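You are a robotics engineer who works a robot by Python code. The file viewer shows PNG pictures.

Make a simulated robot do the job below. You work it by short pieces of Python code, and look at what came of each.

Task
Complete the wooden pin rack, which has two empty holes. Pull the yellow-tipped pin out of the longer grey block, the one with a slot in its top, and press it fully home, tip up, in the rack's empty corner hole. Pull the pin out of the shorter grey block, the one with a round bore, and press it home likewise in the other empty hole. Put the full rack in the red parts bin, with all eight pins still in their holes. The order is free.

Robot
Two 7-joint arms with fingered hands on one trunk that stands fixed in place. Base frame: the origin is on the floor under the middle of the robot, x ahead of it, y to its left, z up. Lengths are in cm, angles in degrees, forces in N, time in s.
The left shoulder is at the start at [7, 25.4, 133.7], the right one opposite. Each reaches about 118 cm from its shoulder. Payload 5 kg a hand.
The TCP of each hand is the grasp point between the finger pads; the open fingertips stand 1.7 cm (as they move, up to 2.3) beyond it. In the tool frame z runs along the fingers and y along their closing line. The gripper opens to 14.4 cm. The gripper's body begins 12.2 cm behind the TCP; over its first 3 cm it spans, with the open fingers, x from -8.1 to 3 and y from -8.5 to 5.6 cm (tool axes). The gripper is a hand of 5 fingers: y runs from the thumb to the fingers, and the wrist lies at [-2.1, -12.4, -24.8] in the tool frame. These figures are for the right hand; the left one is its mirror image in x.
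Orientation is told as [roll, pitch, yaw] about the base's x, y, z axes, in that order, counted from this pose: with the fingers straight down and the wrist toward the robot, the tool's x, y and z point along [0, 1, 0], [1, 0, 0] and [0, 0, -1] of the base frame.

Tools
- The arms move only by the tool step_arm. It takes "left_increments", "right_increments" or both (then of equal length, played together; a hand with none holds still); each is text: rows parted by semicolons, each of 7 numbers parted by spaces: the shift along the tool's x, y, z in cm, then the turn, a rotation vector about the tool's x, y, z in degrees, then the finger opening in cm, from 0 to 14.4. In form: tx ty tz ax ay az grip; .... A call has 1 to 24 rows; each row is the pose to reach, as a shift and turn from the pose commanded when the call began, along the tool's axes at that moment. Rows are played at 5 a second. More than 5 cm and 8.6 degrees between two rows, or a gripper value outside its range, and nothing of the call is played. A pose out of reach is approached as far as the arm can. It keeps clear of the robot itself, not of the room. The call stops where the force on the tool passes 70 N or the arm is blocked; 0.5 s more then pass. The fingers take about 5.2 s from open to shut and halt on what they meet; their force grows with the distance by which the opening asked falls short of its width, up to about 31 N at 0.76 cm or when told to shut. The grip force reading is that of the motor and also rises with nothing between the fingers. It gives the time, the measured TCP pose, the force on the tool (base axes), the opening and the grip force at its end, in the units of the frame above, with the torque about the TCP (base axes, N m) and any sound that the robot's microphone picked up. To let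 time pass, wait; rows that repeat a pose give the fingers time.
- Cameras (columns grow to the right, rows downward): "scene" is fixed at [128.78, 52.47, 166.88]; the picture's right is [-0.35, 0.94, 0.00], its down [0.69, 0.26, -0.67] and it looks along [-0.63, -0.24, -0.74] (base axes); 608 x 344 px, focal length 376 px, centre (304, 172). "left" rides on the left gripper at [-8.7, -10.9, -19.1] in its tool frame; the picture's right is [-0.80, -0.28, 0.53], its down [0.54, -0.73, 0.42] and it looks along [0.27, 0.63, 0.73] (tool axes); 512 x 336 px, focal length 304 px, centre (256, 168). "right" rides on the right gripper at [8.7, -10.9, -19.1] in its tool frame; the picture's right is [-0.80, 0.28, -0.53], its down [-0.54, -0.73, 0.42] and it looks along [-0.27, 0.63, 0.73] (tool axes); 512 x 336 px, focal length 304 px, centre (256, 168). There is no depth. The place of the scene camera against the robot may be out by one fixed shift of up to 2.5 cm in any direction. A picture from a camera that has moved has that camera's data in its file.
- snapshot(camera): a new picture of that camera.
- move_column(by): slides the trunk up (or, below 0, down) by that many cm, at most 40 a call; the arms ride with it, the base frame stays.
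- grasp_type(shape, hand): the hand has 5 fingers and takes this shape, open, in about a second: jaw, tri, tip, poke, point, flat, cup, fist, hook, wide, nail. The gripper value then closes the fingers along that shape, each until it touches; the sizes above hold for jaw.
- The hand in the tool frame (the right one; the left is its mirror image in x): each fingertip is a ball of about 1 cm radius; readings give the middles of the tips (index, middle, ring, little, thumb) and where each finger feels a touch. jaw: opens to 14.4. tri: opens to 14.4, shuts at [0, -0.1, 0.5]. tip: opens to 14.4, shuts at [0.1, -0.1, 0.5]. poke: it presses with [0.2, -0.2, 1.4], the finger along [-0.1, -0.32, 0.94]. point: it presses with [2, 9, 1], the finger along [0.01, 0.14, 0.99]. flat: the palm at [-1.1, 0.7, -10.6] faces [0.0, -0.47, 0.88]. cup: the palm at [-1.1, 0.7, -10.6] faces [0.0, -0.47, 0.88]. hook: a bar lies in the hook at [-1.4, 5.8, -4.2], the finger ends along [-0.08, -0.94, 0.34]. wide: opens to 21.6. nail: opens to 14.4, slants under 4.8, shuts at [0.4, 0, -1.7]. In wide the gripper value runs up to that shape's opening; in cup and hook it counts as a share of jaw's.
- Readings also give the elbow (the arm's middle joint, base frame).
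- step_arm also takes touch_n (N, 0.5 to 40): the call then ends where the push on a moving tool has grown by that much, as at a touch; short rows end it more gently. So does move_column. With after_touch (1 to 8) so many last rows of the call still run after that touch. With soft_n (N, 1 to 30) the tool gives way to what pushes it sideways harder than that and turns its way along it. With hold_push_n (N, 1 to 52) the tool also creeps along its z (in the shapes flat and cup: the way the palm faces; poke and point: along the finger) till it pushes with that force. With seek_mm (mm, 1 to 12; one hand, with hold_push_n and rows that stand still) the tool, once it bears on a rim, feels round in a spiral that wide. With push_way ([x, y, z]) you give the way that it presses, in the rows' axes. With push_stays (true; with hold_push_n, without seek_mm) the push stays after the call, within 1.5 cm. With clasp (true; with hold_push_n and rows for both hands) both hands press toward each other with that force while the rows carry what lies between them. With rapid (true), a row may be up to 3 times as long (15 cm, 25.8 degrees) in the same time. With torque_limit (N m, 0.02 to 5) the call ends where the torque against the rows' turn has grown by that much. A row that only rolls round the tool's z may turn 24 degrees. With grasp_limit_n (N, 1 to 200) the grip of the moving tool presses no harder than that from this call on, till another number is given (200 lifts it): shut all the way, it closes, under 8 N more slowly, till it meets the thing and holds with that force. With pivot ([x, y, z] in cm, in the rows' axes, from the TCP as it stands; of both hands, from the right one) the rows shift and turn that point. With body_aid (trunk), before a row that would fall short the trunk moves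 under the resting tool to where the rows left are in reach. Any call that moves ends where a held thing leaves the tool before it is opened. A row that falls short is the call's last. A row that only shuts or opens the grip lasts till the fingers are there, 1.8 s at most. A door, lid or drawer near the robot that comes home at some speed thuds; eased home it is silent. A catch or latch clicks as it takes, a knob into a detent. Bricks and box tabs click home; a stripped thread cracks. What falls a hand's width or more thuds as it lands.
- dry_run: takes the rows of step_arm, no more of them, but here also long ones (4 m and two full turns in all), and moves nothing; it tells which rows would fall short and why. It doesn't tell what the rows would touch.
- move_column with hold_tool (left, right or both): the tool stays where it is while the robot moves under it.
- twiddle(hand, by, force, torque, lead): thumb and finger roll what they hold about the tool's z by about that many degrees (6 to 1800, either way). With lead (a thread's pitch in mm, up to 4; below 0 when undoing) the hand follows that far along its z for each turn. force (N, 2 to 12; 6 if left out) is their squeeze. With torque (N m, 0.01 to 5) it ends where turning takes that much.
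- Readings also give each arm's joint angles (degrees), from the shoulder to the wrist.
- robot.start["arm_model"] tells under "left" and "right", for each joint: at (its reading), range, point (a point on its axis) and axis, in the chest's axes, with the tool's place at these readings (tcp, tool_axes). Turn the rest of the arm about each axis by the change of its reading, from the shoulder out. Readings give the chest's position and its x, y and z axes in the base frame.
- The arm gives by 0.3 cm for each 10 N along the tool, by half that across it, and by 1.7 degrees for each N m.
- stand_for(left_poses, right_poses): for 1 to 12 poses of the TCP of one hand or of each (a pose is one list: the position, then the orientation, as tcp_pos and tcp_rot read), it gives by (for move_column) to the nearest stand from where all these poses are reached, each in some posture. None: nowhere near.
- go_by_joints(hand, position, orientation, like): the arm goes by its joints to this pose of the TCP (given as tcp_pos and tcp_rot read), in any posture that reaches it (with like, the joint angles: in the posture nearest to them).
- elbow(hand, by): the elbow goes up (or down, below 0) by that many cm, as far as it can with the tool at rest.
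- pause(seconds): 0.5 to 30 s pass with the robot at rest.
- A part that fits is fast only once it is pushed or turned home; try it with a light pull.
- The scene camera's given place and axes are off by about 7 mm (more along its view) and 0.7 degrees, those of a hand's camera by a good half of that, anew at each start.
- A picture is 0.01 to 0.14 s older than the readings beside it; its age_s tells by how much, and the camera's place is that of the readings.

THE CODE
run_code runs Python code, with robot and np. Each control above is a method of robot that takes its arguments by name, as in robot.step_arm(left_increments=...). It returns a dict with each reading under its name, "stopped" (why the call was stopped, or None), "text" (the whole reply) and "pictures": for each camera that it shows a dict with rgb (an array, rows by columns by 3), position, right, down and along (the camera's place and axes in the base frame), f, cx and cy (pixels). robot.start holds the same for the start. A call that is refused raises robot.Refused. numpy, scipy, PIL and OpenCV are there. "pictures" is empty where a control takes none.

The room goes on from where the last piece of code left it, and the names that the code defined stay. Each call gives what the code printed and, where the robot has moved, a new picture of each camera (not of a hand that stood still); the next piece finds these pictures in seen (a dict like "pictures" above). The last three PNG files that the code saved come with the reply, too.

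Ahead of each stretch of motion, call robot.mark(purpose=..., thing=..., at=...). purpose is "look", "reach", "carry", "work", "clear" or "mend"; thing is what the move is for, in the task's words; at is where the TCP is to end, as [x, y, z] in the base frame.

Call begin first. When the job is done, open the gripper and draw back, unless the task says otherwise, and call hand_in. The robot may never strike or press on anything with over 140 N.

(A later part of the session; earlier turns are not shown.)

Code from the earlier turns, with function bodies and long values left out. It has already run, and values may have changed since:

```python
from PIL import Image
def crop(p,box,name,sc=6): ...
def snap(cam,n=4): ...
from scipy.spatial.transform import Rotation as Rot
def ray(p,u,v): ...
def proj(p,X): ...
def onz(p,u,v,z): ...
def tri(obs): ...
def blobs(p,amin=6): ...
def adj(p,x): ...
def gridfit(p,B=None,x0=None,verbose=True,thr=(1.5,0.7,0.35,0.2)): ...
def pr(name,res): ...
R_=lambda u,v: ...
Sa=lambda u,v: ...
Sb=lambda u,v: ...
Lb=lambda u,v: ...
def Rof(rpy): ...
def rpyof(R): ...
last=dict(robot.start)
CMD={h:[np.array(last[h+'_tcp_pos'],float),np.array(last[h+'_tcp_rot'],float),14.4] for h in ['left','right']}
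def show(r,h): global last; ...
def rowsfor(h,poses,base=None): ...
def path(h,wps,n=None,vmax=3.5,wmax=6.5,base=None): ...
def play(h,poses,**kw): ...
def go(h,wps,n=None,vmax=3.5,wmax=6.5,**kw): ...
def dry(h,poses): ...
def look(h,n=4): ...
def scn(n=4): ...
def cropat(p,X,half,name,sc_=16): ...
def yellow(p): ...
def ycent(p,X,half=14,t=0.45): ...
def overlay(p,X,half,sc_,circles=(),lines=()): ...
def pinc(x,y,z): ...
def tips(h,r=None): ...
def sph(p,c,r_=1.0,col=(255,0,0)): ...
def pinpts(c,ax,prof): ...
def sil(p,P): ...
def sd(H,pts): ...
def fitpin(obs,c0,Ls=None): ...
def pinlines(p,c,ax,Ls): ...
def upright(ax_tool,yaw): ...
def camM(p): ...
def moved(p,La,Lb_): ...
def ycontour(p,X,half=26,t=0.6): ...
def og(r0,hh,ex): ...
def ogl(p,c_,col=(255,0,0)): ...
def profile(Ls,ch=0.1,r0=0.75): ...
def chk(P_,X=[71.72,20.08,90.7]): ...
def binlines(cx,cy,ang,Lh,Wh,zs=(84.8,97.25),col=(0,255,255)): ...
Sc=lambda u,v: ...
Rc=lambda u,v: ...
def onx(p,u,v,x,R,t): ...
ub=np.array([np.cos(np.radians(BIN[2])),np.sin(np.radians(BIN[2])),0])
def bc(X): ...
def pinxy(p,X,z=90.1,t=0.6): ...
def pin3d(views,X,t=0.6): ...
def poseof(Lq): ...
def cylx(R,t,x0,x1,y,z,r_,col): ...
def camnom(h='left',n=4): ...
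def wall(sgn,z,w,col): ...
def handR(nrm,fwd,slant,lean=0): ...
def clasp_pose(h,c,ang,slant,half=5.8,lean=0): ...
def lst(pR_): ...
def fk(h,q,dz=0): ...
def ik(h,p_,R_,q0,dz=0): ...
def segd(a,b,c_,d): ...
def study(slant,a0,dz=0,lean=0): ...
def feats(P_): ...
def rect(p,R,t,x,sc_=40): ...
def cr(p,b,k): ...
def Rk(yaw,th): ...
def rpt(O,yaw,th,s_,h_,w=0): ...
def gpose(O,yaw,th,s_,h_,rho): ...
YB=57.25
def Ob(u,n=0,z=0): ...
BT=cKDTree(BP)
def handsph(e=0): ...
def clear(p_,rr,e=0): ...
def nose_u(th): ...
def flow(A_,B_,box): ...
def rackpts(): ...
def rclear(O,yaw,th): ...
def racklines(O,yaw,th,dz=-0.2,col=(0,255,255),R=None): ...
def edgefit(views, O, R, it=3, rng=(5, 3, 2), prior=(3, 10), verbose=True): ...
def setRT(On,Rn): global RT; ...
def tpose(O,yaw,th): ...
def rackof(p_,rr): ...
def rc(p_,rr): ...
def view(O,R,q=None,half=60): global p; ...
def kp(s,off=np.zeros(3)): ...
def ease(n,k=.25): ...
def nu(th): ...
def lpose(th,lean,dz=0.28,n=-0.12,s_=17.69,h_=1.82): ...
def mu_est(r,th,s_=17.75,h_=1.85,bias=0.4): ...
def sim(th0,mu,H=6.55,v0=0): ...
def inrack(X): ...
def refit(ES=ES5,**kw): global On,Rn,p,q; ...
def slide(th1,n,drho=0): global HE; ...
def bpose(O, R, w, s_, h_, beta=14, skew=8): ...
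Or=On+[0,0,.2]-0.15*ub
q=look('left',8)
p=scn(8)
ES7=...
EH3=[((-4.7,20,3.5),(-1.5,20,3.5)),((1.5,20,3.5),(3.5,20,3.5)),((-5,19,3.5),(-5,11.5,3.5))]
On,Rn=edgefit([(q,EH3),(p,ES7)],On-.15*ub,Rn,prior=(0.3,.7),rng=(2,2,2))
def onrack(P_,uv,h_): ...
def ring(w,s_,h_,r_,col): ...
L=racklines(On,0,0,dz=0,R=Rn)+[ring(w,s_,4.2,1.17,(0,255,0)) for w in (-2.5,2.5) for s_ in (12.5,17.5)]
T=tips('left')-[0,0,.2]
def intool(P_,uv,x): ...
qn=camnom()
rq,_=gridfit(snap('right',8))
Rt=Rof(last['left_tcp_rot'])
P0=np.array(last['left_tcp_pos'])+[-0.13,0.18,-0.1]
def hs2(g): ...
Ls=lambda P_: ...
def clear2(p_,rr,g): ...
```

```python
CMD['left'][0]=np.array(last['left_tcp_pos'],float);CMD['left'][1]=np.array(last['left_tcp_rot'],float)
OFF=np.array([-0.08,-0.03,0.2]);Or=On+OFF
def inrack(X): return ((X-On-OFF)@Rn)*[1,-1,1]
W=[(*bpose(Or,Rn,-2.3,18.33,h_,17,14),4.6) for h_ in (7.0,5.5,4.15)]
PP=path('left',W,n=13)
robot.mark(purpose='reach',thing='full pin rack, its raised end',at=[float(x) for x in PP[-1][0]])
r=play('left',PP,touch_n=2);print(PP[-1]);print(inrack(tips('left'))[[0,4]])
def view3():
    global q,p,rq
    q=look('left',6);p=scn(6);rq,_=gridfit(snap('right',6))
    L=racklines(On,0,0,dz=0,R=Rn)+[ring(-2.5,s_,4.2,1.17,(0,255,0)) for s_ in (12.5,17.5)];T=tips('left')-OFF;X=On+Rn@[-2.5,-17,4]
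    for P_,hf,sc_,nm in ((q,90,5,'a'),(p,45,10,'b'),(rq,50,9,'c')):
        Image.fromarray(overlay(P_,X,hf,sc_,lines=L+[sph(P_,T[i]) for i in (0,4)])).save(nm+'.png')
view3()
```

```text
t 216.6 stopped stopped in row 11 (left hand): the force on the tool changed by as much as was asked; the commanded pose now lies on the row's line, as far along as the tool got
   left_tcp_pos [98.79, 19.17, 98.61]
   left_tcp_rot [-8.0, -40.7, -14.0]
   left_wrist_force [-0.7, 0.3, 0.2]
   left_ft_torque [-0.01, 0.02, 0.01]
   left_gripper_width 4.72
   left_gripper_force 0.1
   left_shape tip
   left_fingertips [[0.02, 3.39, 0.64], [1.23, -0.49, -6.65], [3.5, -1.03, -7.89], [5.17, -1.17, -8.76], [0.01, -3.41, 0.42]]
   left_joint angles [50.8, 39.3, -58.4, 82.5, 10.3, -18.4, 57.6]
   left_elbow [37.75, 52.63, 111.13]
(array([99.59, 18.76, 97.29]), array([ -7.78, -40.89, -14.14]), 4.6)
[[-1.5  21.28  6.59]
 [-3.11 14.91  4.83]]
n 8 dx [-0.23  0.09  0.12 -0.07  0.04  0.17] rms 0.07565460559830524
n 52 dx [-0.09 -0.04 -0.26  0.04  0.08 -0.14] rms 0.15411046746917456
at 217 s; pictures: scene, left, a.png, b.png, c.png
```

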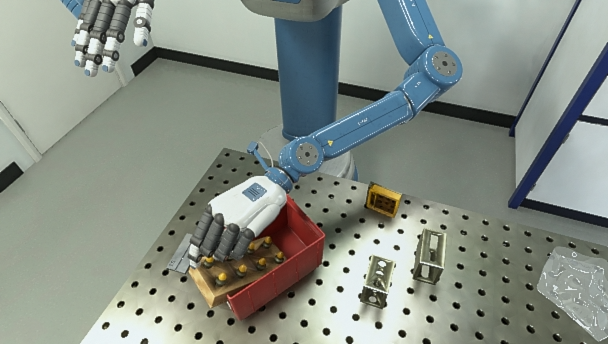

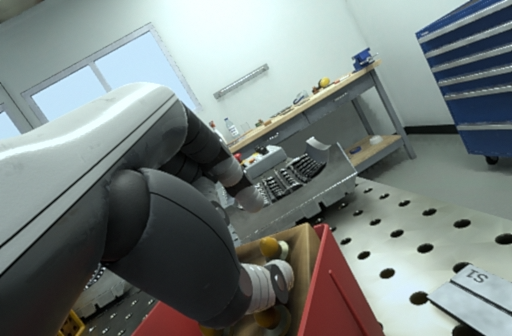

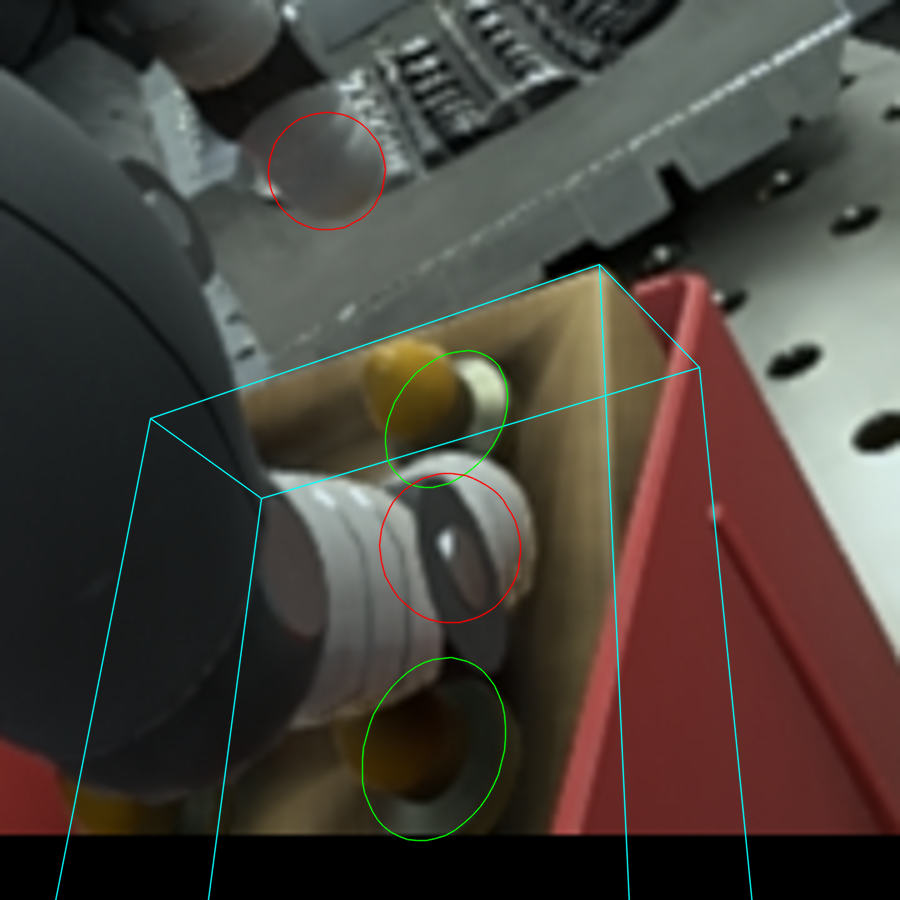

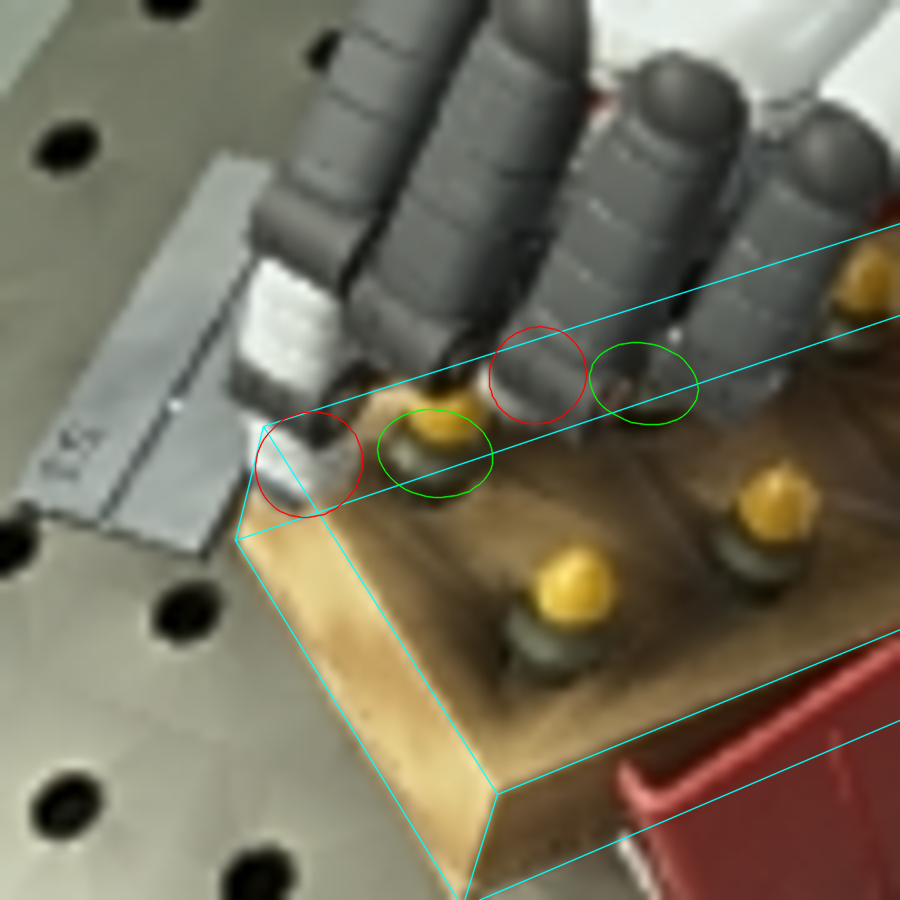

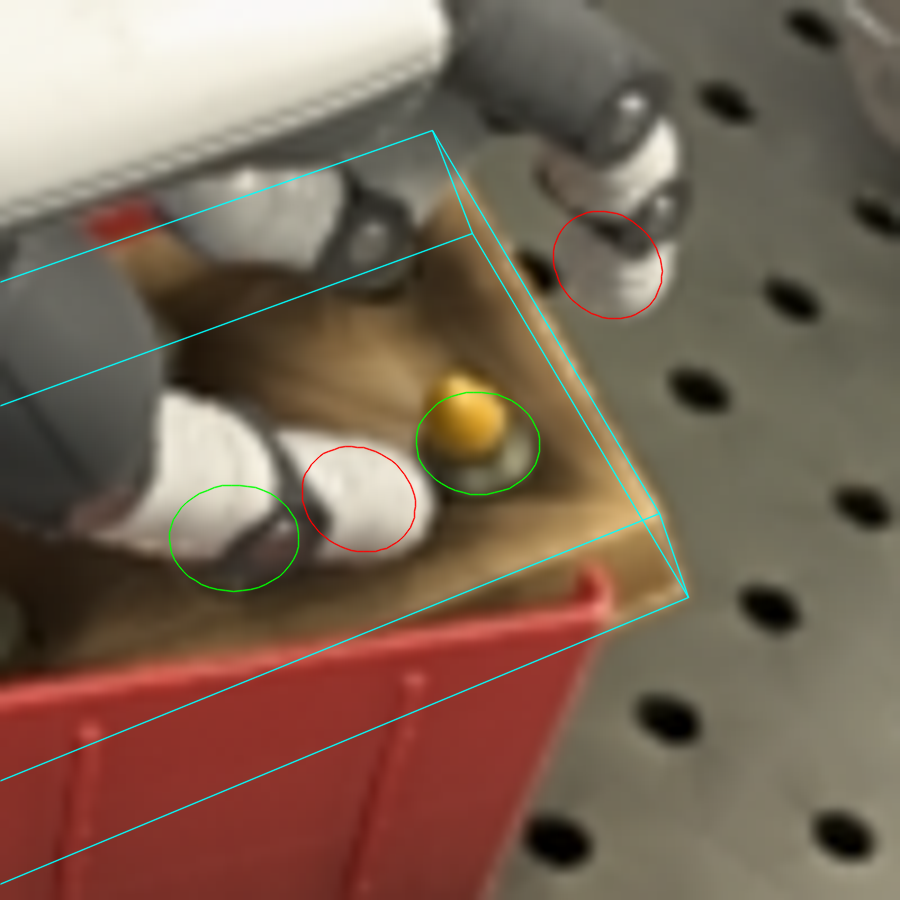

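```python
CMD['left'][0]=np.array(last['left_tcp_pos'],float);CMD['left'][1]=np.array(last['left_tcp_rot'],float)
BG=-5.6
for O_,th in [(Or,24.8),(Ob(-7.5,0),20),(Ob(-10,0),17),(Ob(-10.5,0),10),(Ob(-10.7,0),6),(Ob(-10.8,0),3),(Ob(-10.9,0),0)]:
    print(th,clear2(*bpose(O_,Rk(YB,th),-2.5,13.3,3.7,BG,0),13.2))
W=[(*bpose(Or,Rn,-2.3,18.1,8.9,10,10),4.7),(*bpose(Or,Rn,-2.4,16.0,9.3,1,4),14.4),(*bpose(Or,Rn,-2.5,13.3,8.8,BG,0),14.4)]
PP=path('left',W,n=21)
for i,a in enumerate(PP): PP[i]=(a[0],a[1],4.7 if i<7 else 14.4)
res=robot.dry_run(left_increments=rowsfor('left',PP+[(*bpose(Or,Rn,-2.5,13.3,3.7,BG,0),14.4),(*bpose(Ob(-10.9,0),Rk(YB,0),-2.5,13.3,3.7,BG,0),14.4)]))['text'];print(res)
print([inrack(a[0]+Rof(a[1])@[0,-3.4,.4]).round(1).tolist() for a in PP[:9]])
if 'every row is in reach' in res:
    robot.mark(purpose='mend',thing='full pin rack, wide pinch on its raised end',at=[float(x) for x in bpose(Or,Rn,-2.5,13.3,3.7,BG,0)[0]])
    r=play('left',PP);print(PP[-1]);print(inrack(tips('left'))[[0,4]])
def view3():
    global q,p,rq
    try: q=look('left',6)
    except Exception as e: q=camnom()
    p=scn(6);rq,_=gridfit(snap('right',6))
    L=racklines(On,0,0,dz=0,R=Rn)+[ring(-2.5,s_,4.2,1.17,(0,255,0)) for s_ in (7.5,12.5,17.5)];T=tips('left')-OFF;X=On+Rn@[-2.5,-13,4]
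    for P_,hf,sc_,nm in ((q,125,4,'a'),(p,60,8,'b'),(rq,70,7,'c')):
        Image.fromarray(overlay(P_,X,hf,sc_,lines=L+[sph(P_,T[i]) for i in (0,4)])).save(nm+'.png')
view3()
```

```text
24.8 {'index': 3.18, 'thumb': 2.52, 'middle': 4.9, 'ring': 4.95, 'little': 4.07}
20 {'index': 2.69, 'thumb': 2.79, 'middle': 5.08, 'ring': 4.35, 'little': 3.1}
17 {'index': 2.6, 'thumb': 2.5, 'middle': 4.98, 'ring': 4.12, 'little': 2.65}
10 {'index': 0.89, 'thumb': 2.66, 'middle': 4.9, 'ring': 3.91, 'little': 1.8}
6 {'index': 0.52, 'thumb': 2.58, 'middle': 4.86, 'ring': 3.87, 'little': 1.63}
3 {'index': 0.14, 'thumb': 2.51, 'middle': 4.18, 'ring': 3.84, 'little': 1.57}
0 {'index': -0.09, 'thumb': 2.42, 'middle': 3.39, 'ring': 3.81, 'little': 1.52}
every row is in reach
left fingertips at the last pose, as now bent (base frame): [[94.8, 21.9, 88.6], [92.8, 24.6, 96.3], [93.7, 26.8, 97.4], [94.5, 28.2, 98.3], [89.1, 25.5, 89.5]]
[[-3.1, 14.9, 4.9], [-3.1, 15.0, 5.2], [-3.1, 15.0, 5.7], [-3.0, 15.1, 6.3], [-3.0, 15.1, 7.0], [-2.9, 15.1, 7.7], [-2.9, 15.0, 8.3], [-2.8, 14.7, 8.5], [-2.8, 14.4, 8.7]]
t 221.6 stopped None
   left_tcp_pos [94.26, 22.01, 99.48]
   left_tcp_rot [-0.2, -19.7, -31.9]
   left_wrist_force [0.7, -0.8, 0.3]
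   left_ft_torque [0.0, -0.04, 0.0]
   left_gripper_width 13.6
   left_gripper_force 0.0
   left_shape tip
   left_fingertips [[0.03, 8.1, 0.44], [1.23, -0.49, -6.65], [3.5, -1.03, -7.89], [5.17, -1.17, -8.76], [-0.01, -8.35, 0.28]]
   left_joint angles [93.3, 43.8, -114.1, 81.7, 78.7, -12.5, 19.1]
   left_elbow [43.01, 55.72, 134.45]
(array([94.13, 21.96, 99.49]), array([ -0.05, -19.22, -31.99]), 14.4)
[[-2.3  21.5   8.09]
 [-2.37  5.13  9.72]]
n 15 dx [-0.05  0.06  0.19 -0.11  0.13 -0.02] rms 0.17248149677511784
n 51 dx [-0.13 -0.06 -0.28  0.08  0.05 -0.15] rms 0.14461066578218743
at 224 s; pictures: scene, left, a.png, b.png, c.png
```

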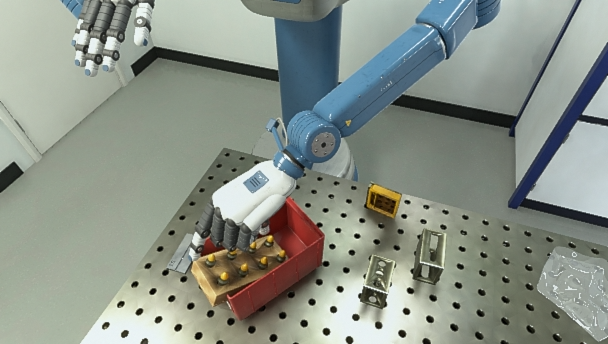

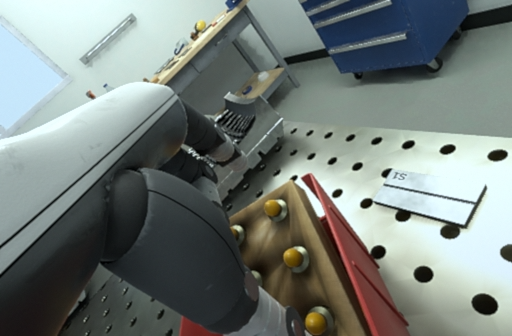

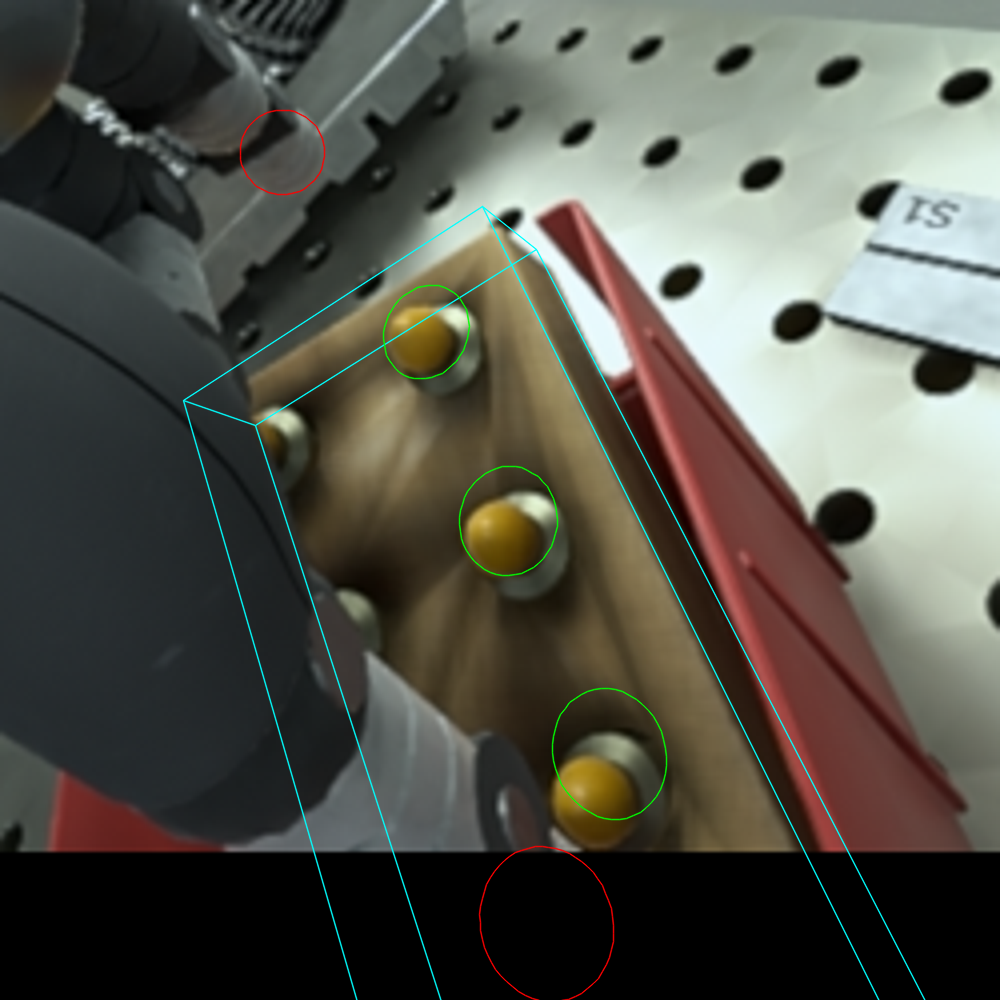

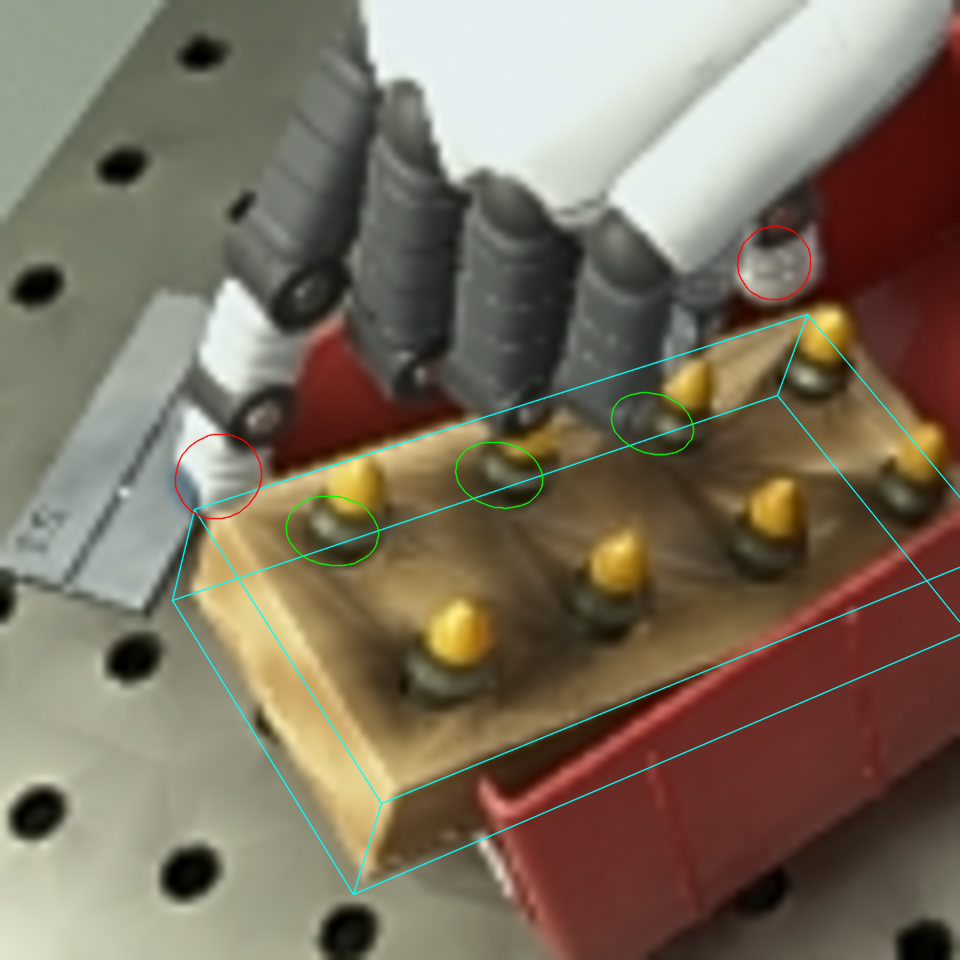

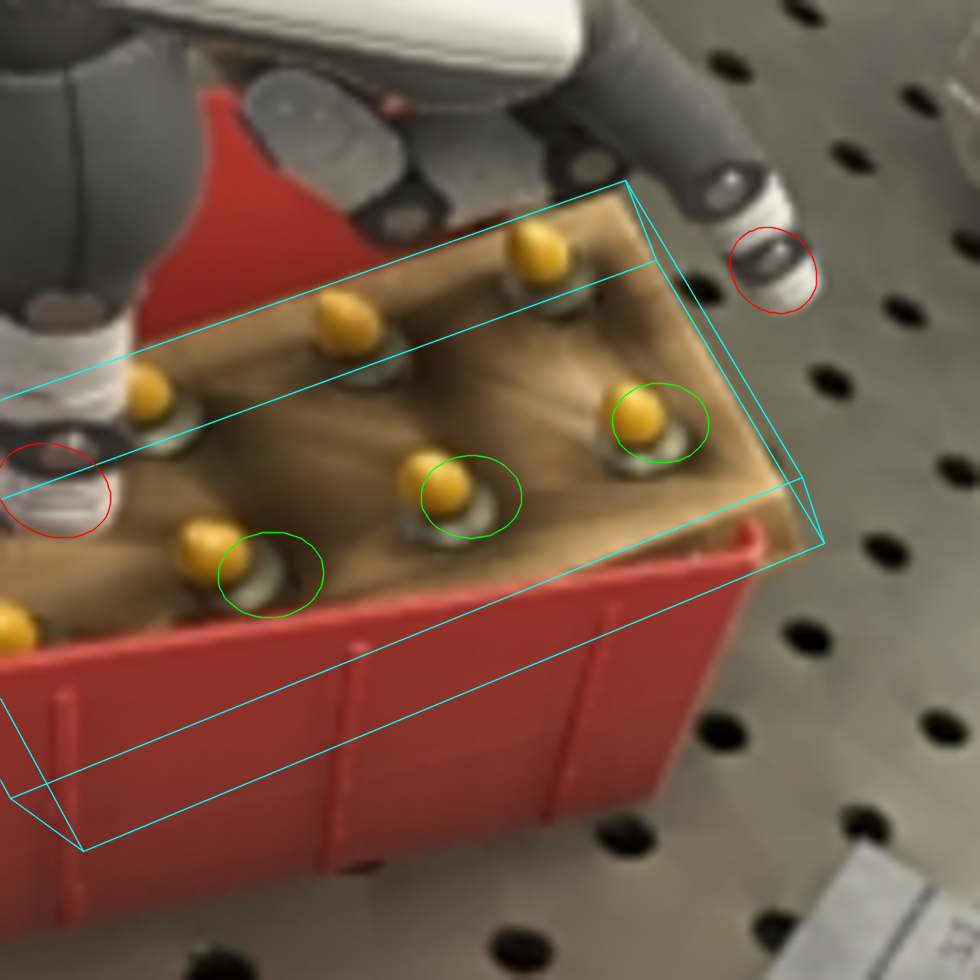

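```python
q=look('left',6);p=scn(6);rq,_=gridfit(snap('right',6))
EH3=[((-4.7,20,3.5),(-1.5,20,3.5)),((-1.5,20,3.5),(2.5,20,3.5)),((-5,19.5,0),(-5,17,0))]
ER=[((-4,20,3.5),(4.5,20,3.5)),((5,10,3.5),(5,13,3.5))]
On,Rn=edgefit([(q,EH3),(p,ES7)],On-.6*ub,Rk(58,24.0),prior=(0.3,.7),rng=(3,2,2));print(bc(On),Rot.from_matrix(Rn).as_euler('xyz',degrees=True))
L=racklines(On,0,0,dz=0,R=Rn)+[ring(w,s_,4.2,1.17,(0,255,0)) for s_ in (2.5,7.5,12.5,17.5) for w in (-2.5,2.5)];X=On+Rn@[-2.5,-13,4]
for P_,hf,sc_,nm in ((q,100,5,'a'),(p,60,8,'b'),(rq,70,7,'c')):
    Image.fromarray(overlay(P_,X,hf,sc_,lines=L)).save(nm+'.png');print(proj(P_,X).astype(int)-hf)
```

```text
n 15 dx [-0.05  0.07  0.2  -0.11  0.14 -0.02] rms 0.17204464318641363
n 52 dx [-0.12 -0.03 -0.28  0.06  0.05 -0.16] rms 0.15410968024438806
n 97 rms 0.51 dx [-0.04  0.   -0.02  0.03 -0.28 -0.45]
[-3.54 -0.18 85.21] [-23.97  -0.44  57.7 ]
[195 153]
[169 196]
[14  9]
at 229 s; pictures: a.png, b.png, c.png
```

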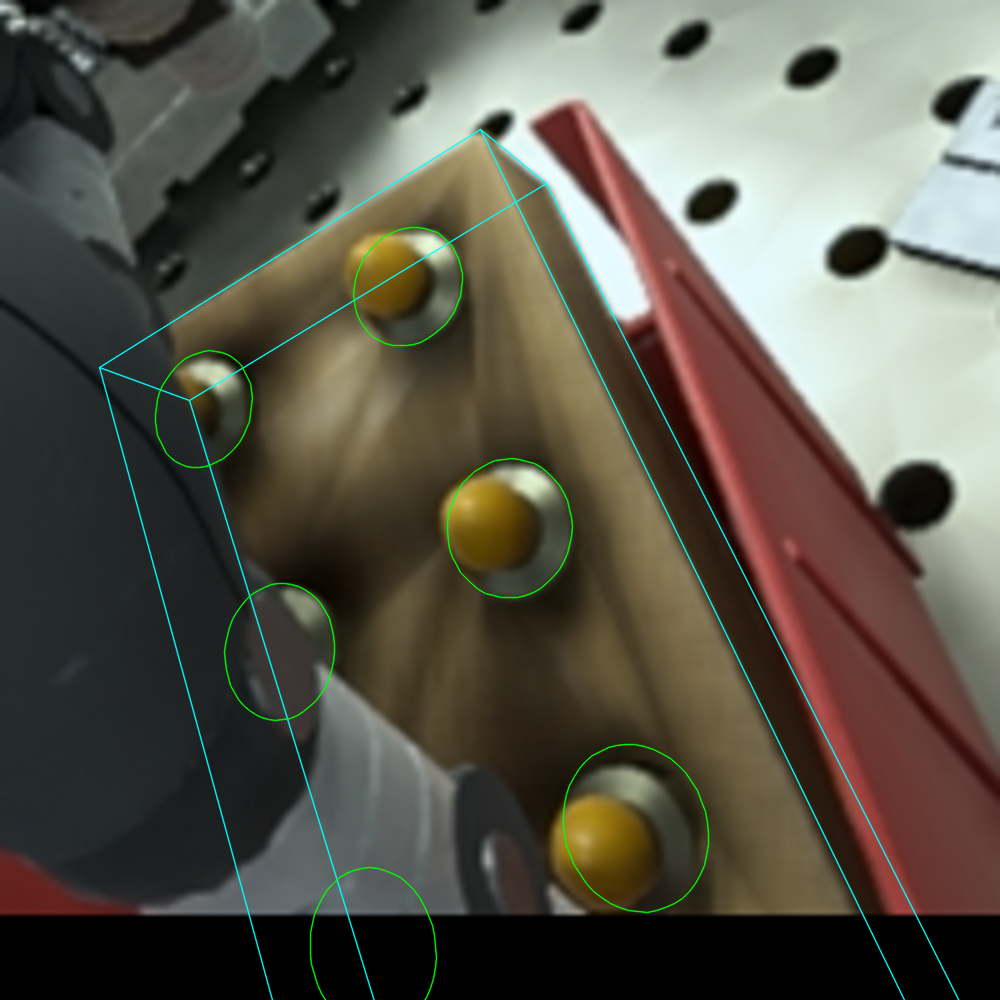

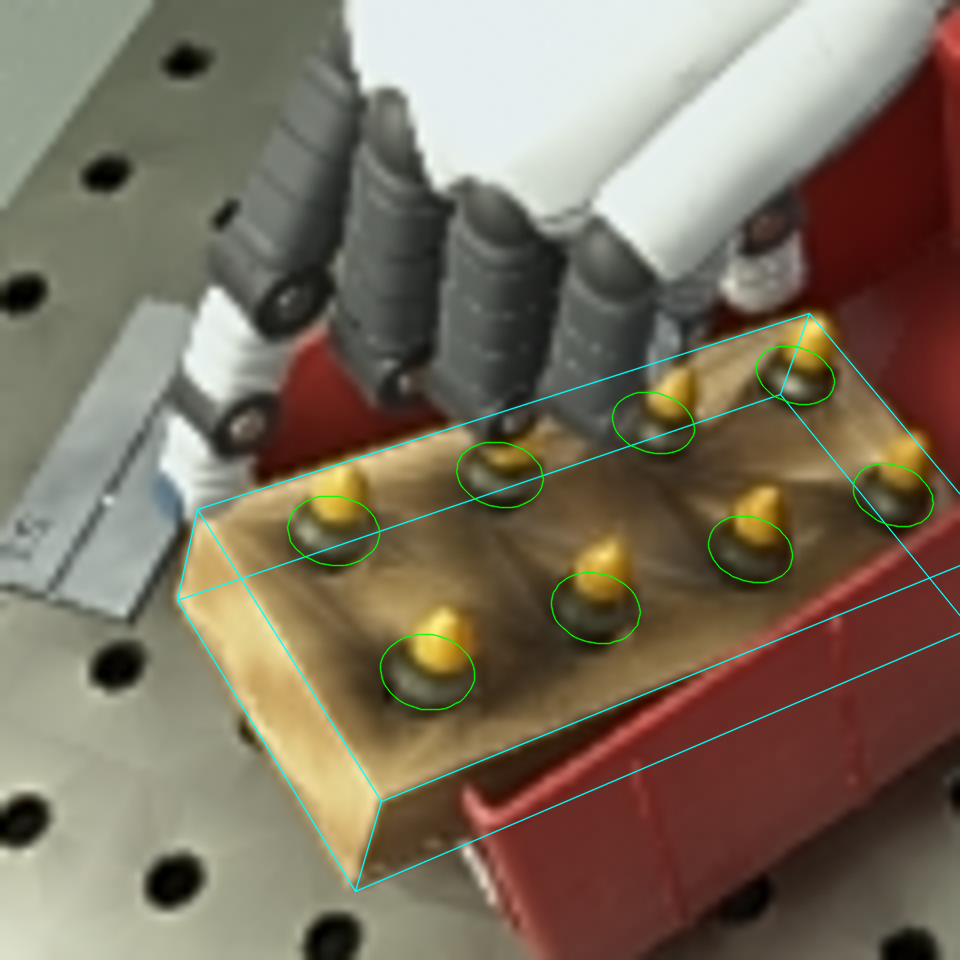

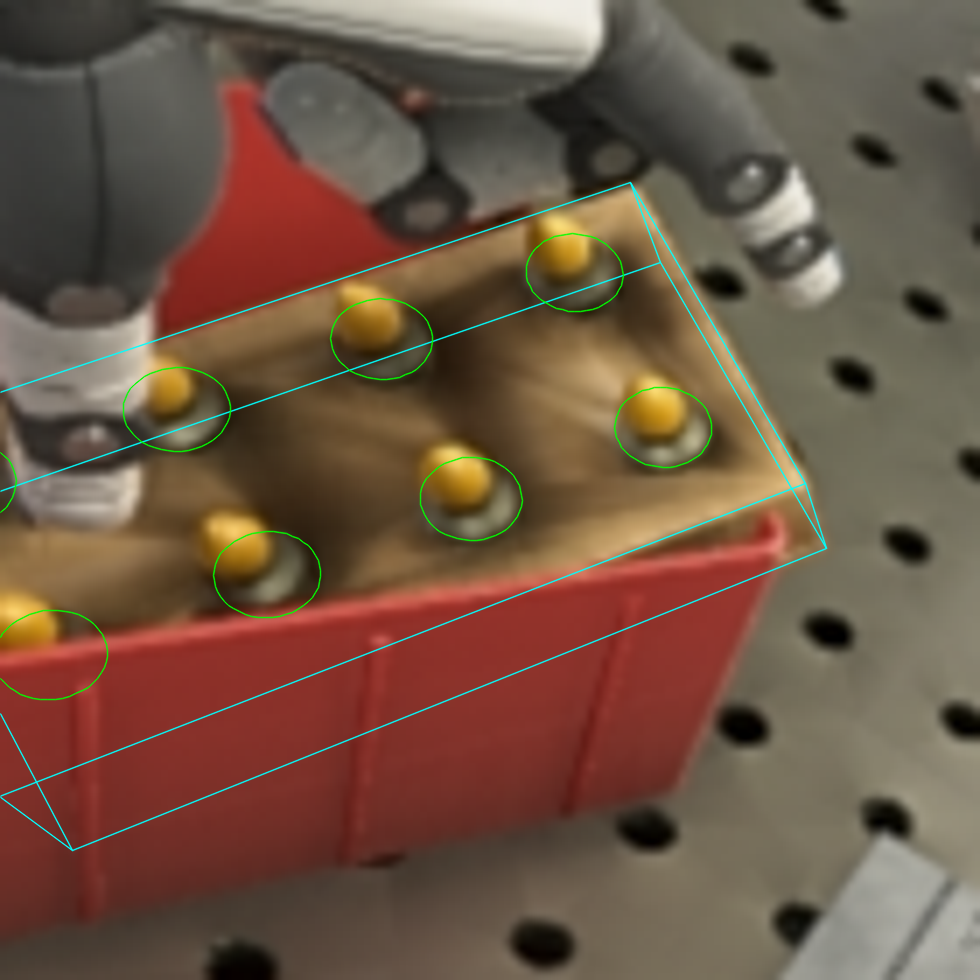

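```python
CMD['left'][0]=np.array(last['left_tcp_pos'],float);CMD['left'][1]=np.array(last['left_tcp_rot'],float)
Or=On+OFF
W=[(*bpose(Or,Rn,-2.5,13.15,h_,BG,0),14.4) for h_ in (7.2,5.5,3.75)]
PP=path('left',W,n=12)
robot.mark(purpose='reach',thing='full pin rack, its raised end',at=[float(x) for x in PP[-1][0]])
r=play('left',PP,touch_n=2.5);print(PP[-1]);print(inrack(tips('left'))[[0,4]])
def view3():
    global q,p,rq
    q0=snap('left',1);p=scn(1);r0=snap('right',1)
    try: q,_=gridfit(q0,thr=(1.0,0.5,0.25,0.15))
    except Exception as e: q=adj(q0,np.array([0,0,0.24,0,0,0]))
    rq,_=gridfit(r0)
    L=racklines(On,0,0,dz=0,R=Rn)+[ring(-2.5,s_,4.2,1.17,(0,255,0)) for s_ in (7.5,12.5,17.5)];T=tips('left')-OFF;X=On+Rn@[-2.5,-13,4]
    for P_,hf,sc_,nm in ((q,125,4,'a'),(p,60,8,'b'),(rq,70,7,'c')):
        Image.fromarray(overlay(P_,X,hf,sc_,lines=L+[sph(P_,T[i]) for i in (0,4)])).save(nm+'.png')
view3()
```

```text
t 232.1 stopped None
   left_tcp_pos [95.32, 21.22, 94.73]
   left_tcp_rot [0.4, -18.2, -32.3]
   left_wrist_force [0.0, -0.2, -0.6]
   left_ft_torque [-0.01, 0.02, 0.02]
   left_gripper_width 13.6
   left_gripper_force 0.0
   left_shape tip
   left_fingertips [[0.03, 8.1, 0.44], [1.23, -0.49, -6.65], [3.5, -1.03, -7.89], [5.17, -1.17, -8.76], [-0.01, -8.35, 0.28]]
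   left_joint angles [90.1, 40.1, -115.2, 76.8, 79.9, -10.6, 17.3]
   left_elbow [44.71, 52.88, 132.55]
(array([95.35, 21.13, 94.65]), array([  0.46, -18.37, -32.44]), 14.4)
[[-2.34 21.23  3.1 ]
 [-2.42  4.88  4.91]]
n 12 dx [-0.01  0.09  0.27 -0.06  0.11  0.08] rms 0.07716376471317385
n 52 dx [-0.11 -0.05 -0.27  0.08  0.07 -0.15] rms 0.19989532947818123
at 233 s; pictures: scene, left, a.png, b.png, c.png
```

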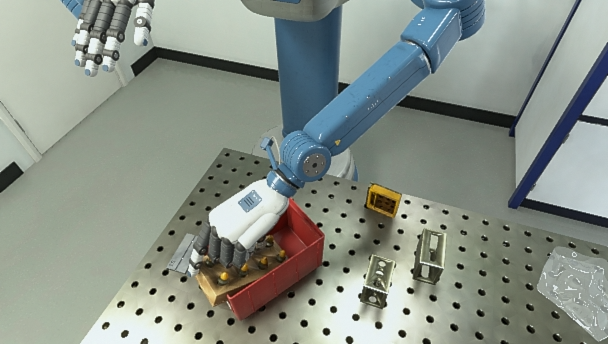

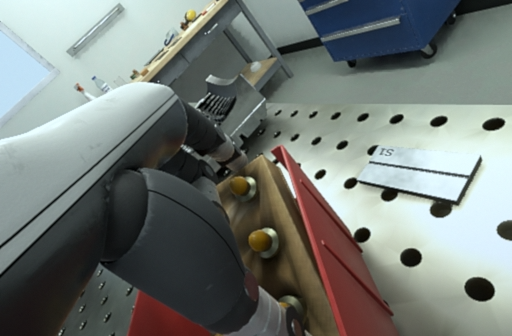

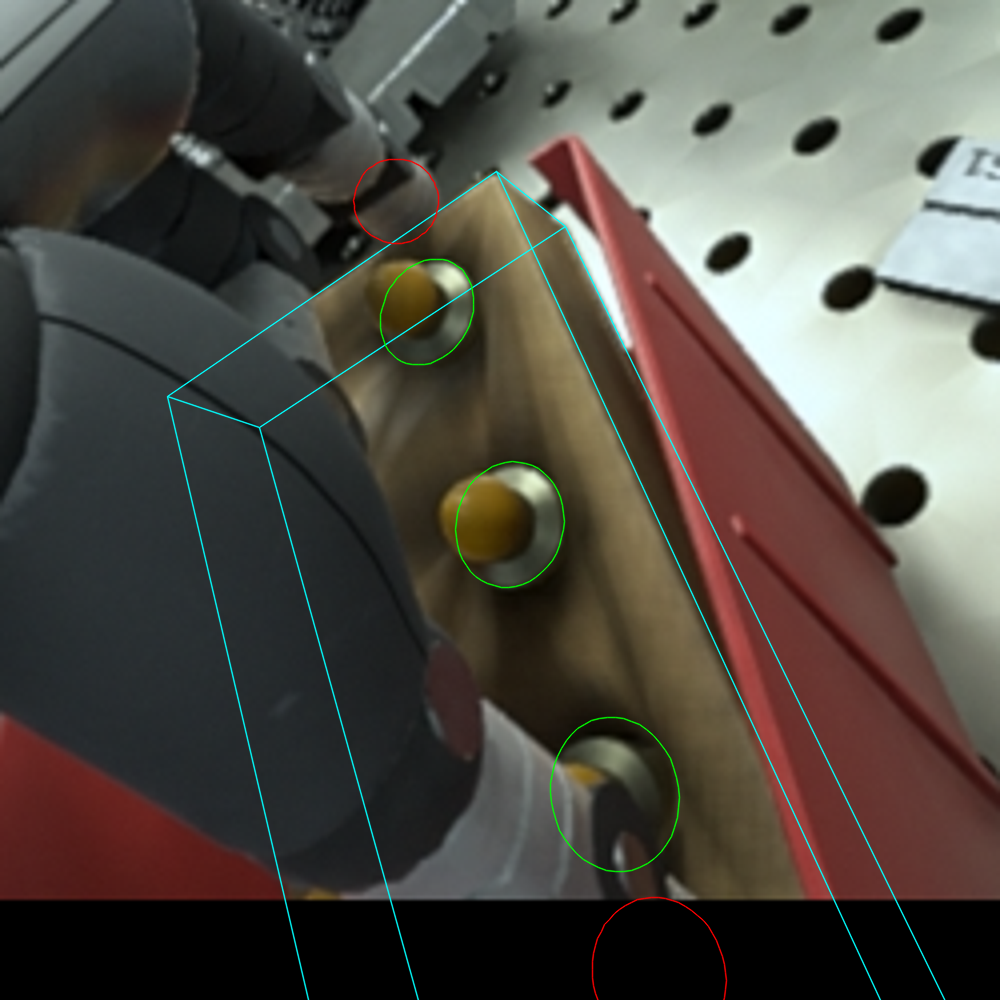

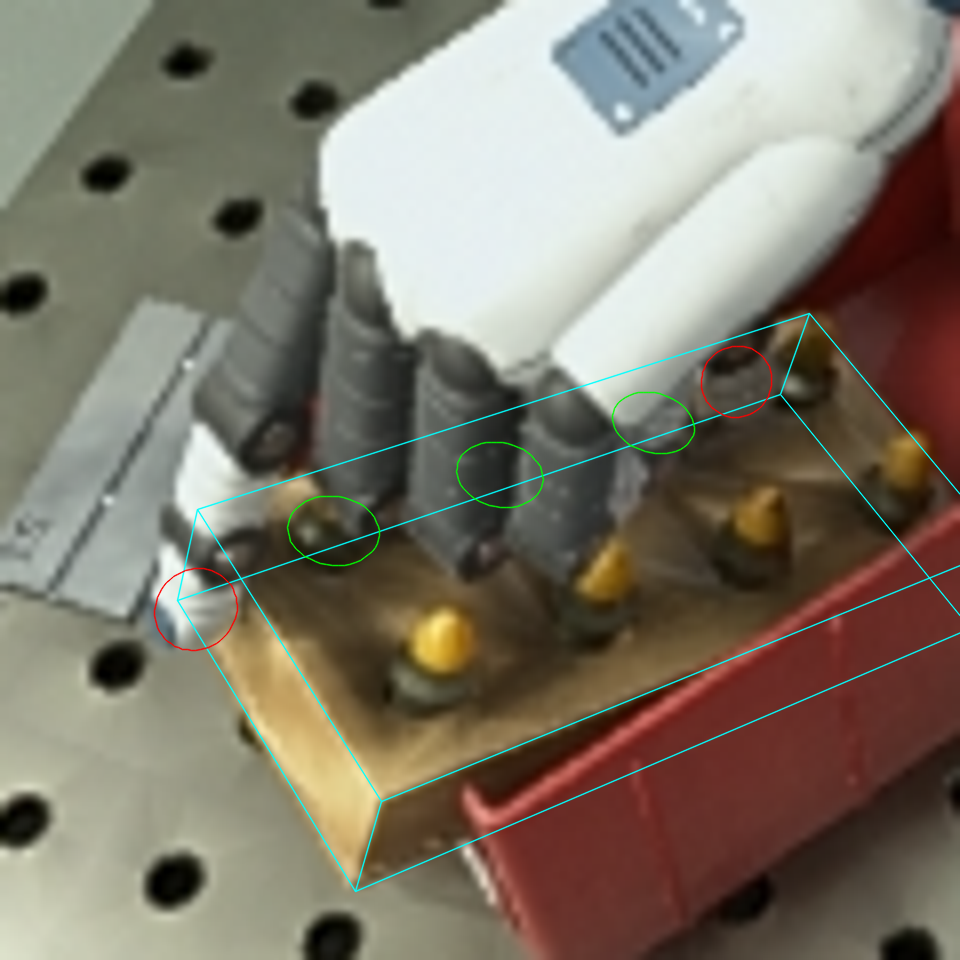

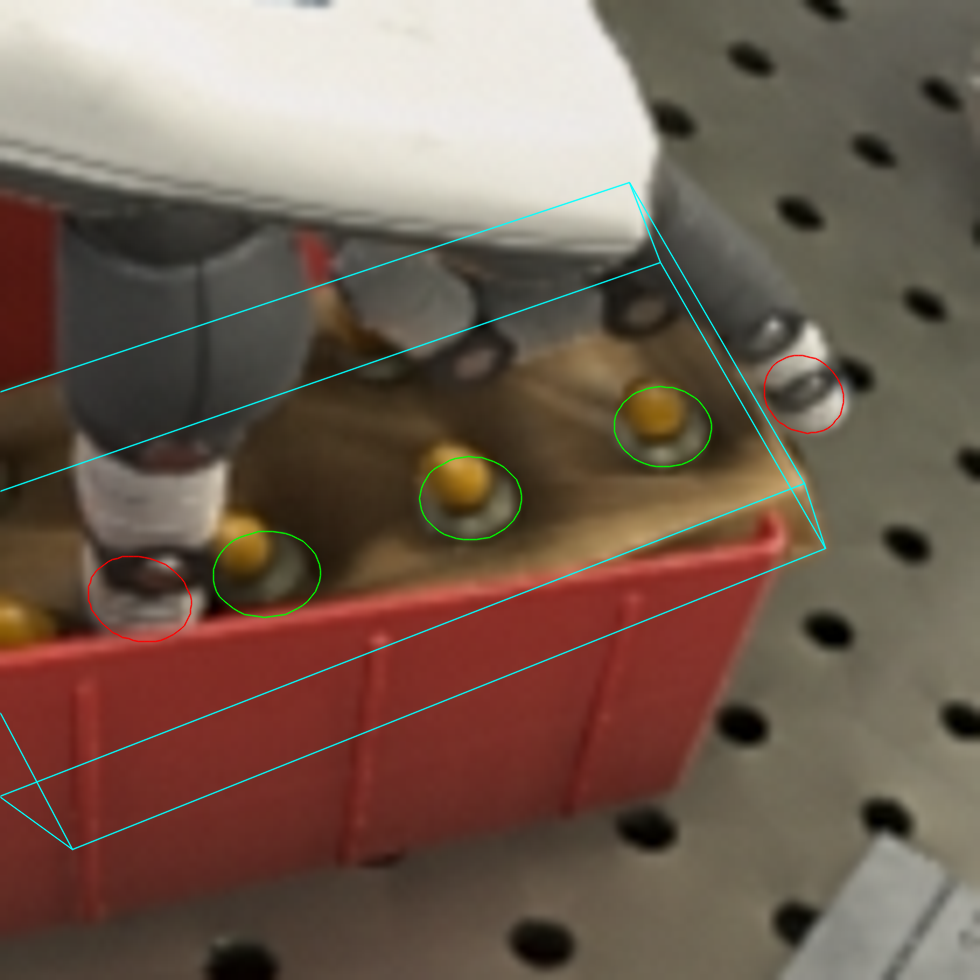

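```python
c=CMD['left'];t_=c[0]+Rn@[-0.04,0,-0.35]
robot.mark(purpose='reach',thing='full pin rack, its raised end',at=[float(x) for x in t_])
r=play('left',[((c[0]+t_)/2,c[1],14.4),(t_,c[1],14.4),(t_,c[1],0)],grasp_limit_n=22)
def touches(): return [None if t is None else inrack(np.array(last['left_tcp_pos'])+Rof(last['left_tcp_rot'])@t).round(2) for t in r.get('left_touch',[])]
view3();print(inrack(tips('left'))[[0,4]],touches())
```

```text
t 235.0 stopped None
   left_tcp_pos [95.57, 20.98, 94.56]
   left_tcp_rot [0.6, -17.7, -32.2]
   left_wrist_force [1.6, -0.9, 4.3]
   left_ft_torque [0.15, 0.27, 0.04]
   left_gripper_width 12.44
   left_gripper_force 22.4
   left_shape tip
   left_fingertips [[-0.01, 7.3, 0.48], [1.18, -0.54, -7.53], [3.52, -1.05, -8.56], [5.14, -0.97, -9.42], [0.12, -7.52, 0.42]]
   left_touch [[0.02, 6.73, 0.31], None, None, None, [0.07, -6.81, 0.47]]
   left_joint angles [90.1, 39.6, -115.3, 76.2, 81.0, -11.0, 16.4]
   left_elbow [45.19, 52.78, 132.61]
n 12 dx [-0.05  0.05  0.21 -0.02  0.09  0.04] rms 0.0873886330233564
n 51 dx [-0.11 -0.02 -0.25  0.03  0.07 -0.14] rms 0.16141113188880613
[[-2.44 20.66  2.78]
 [-2.37  5.94  4.46]] [array([-2.42, 20.11,  3.01]), None, None, None, array([-2.42,  6.64,  4.33])]
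at 235 s; pictures: scene, left, a.png, b.png, c.png
```

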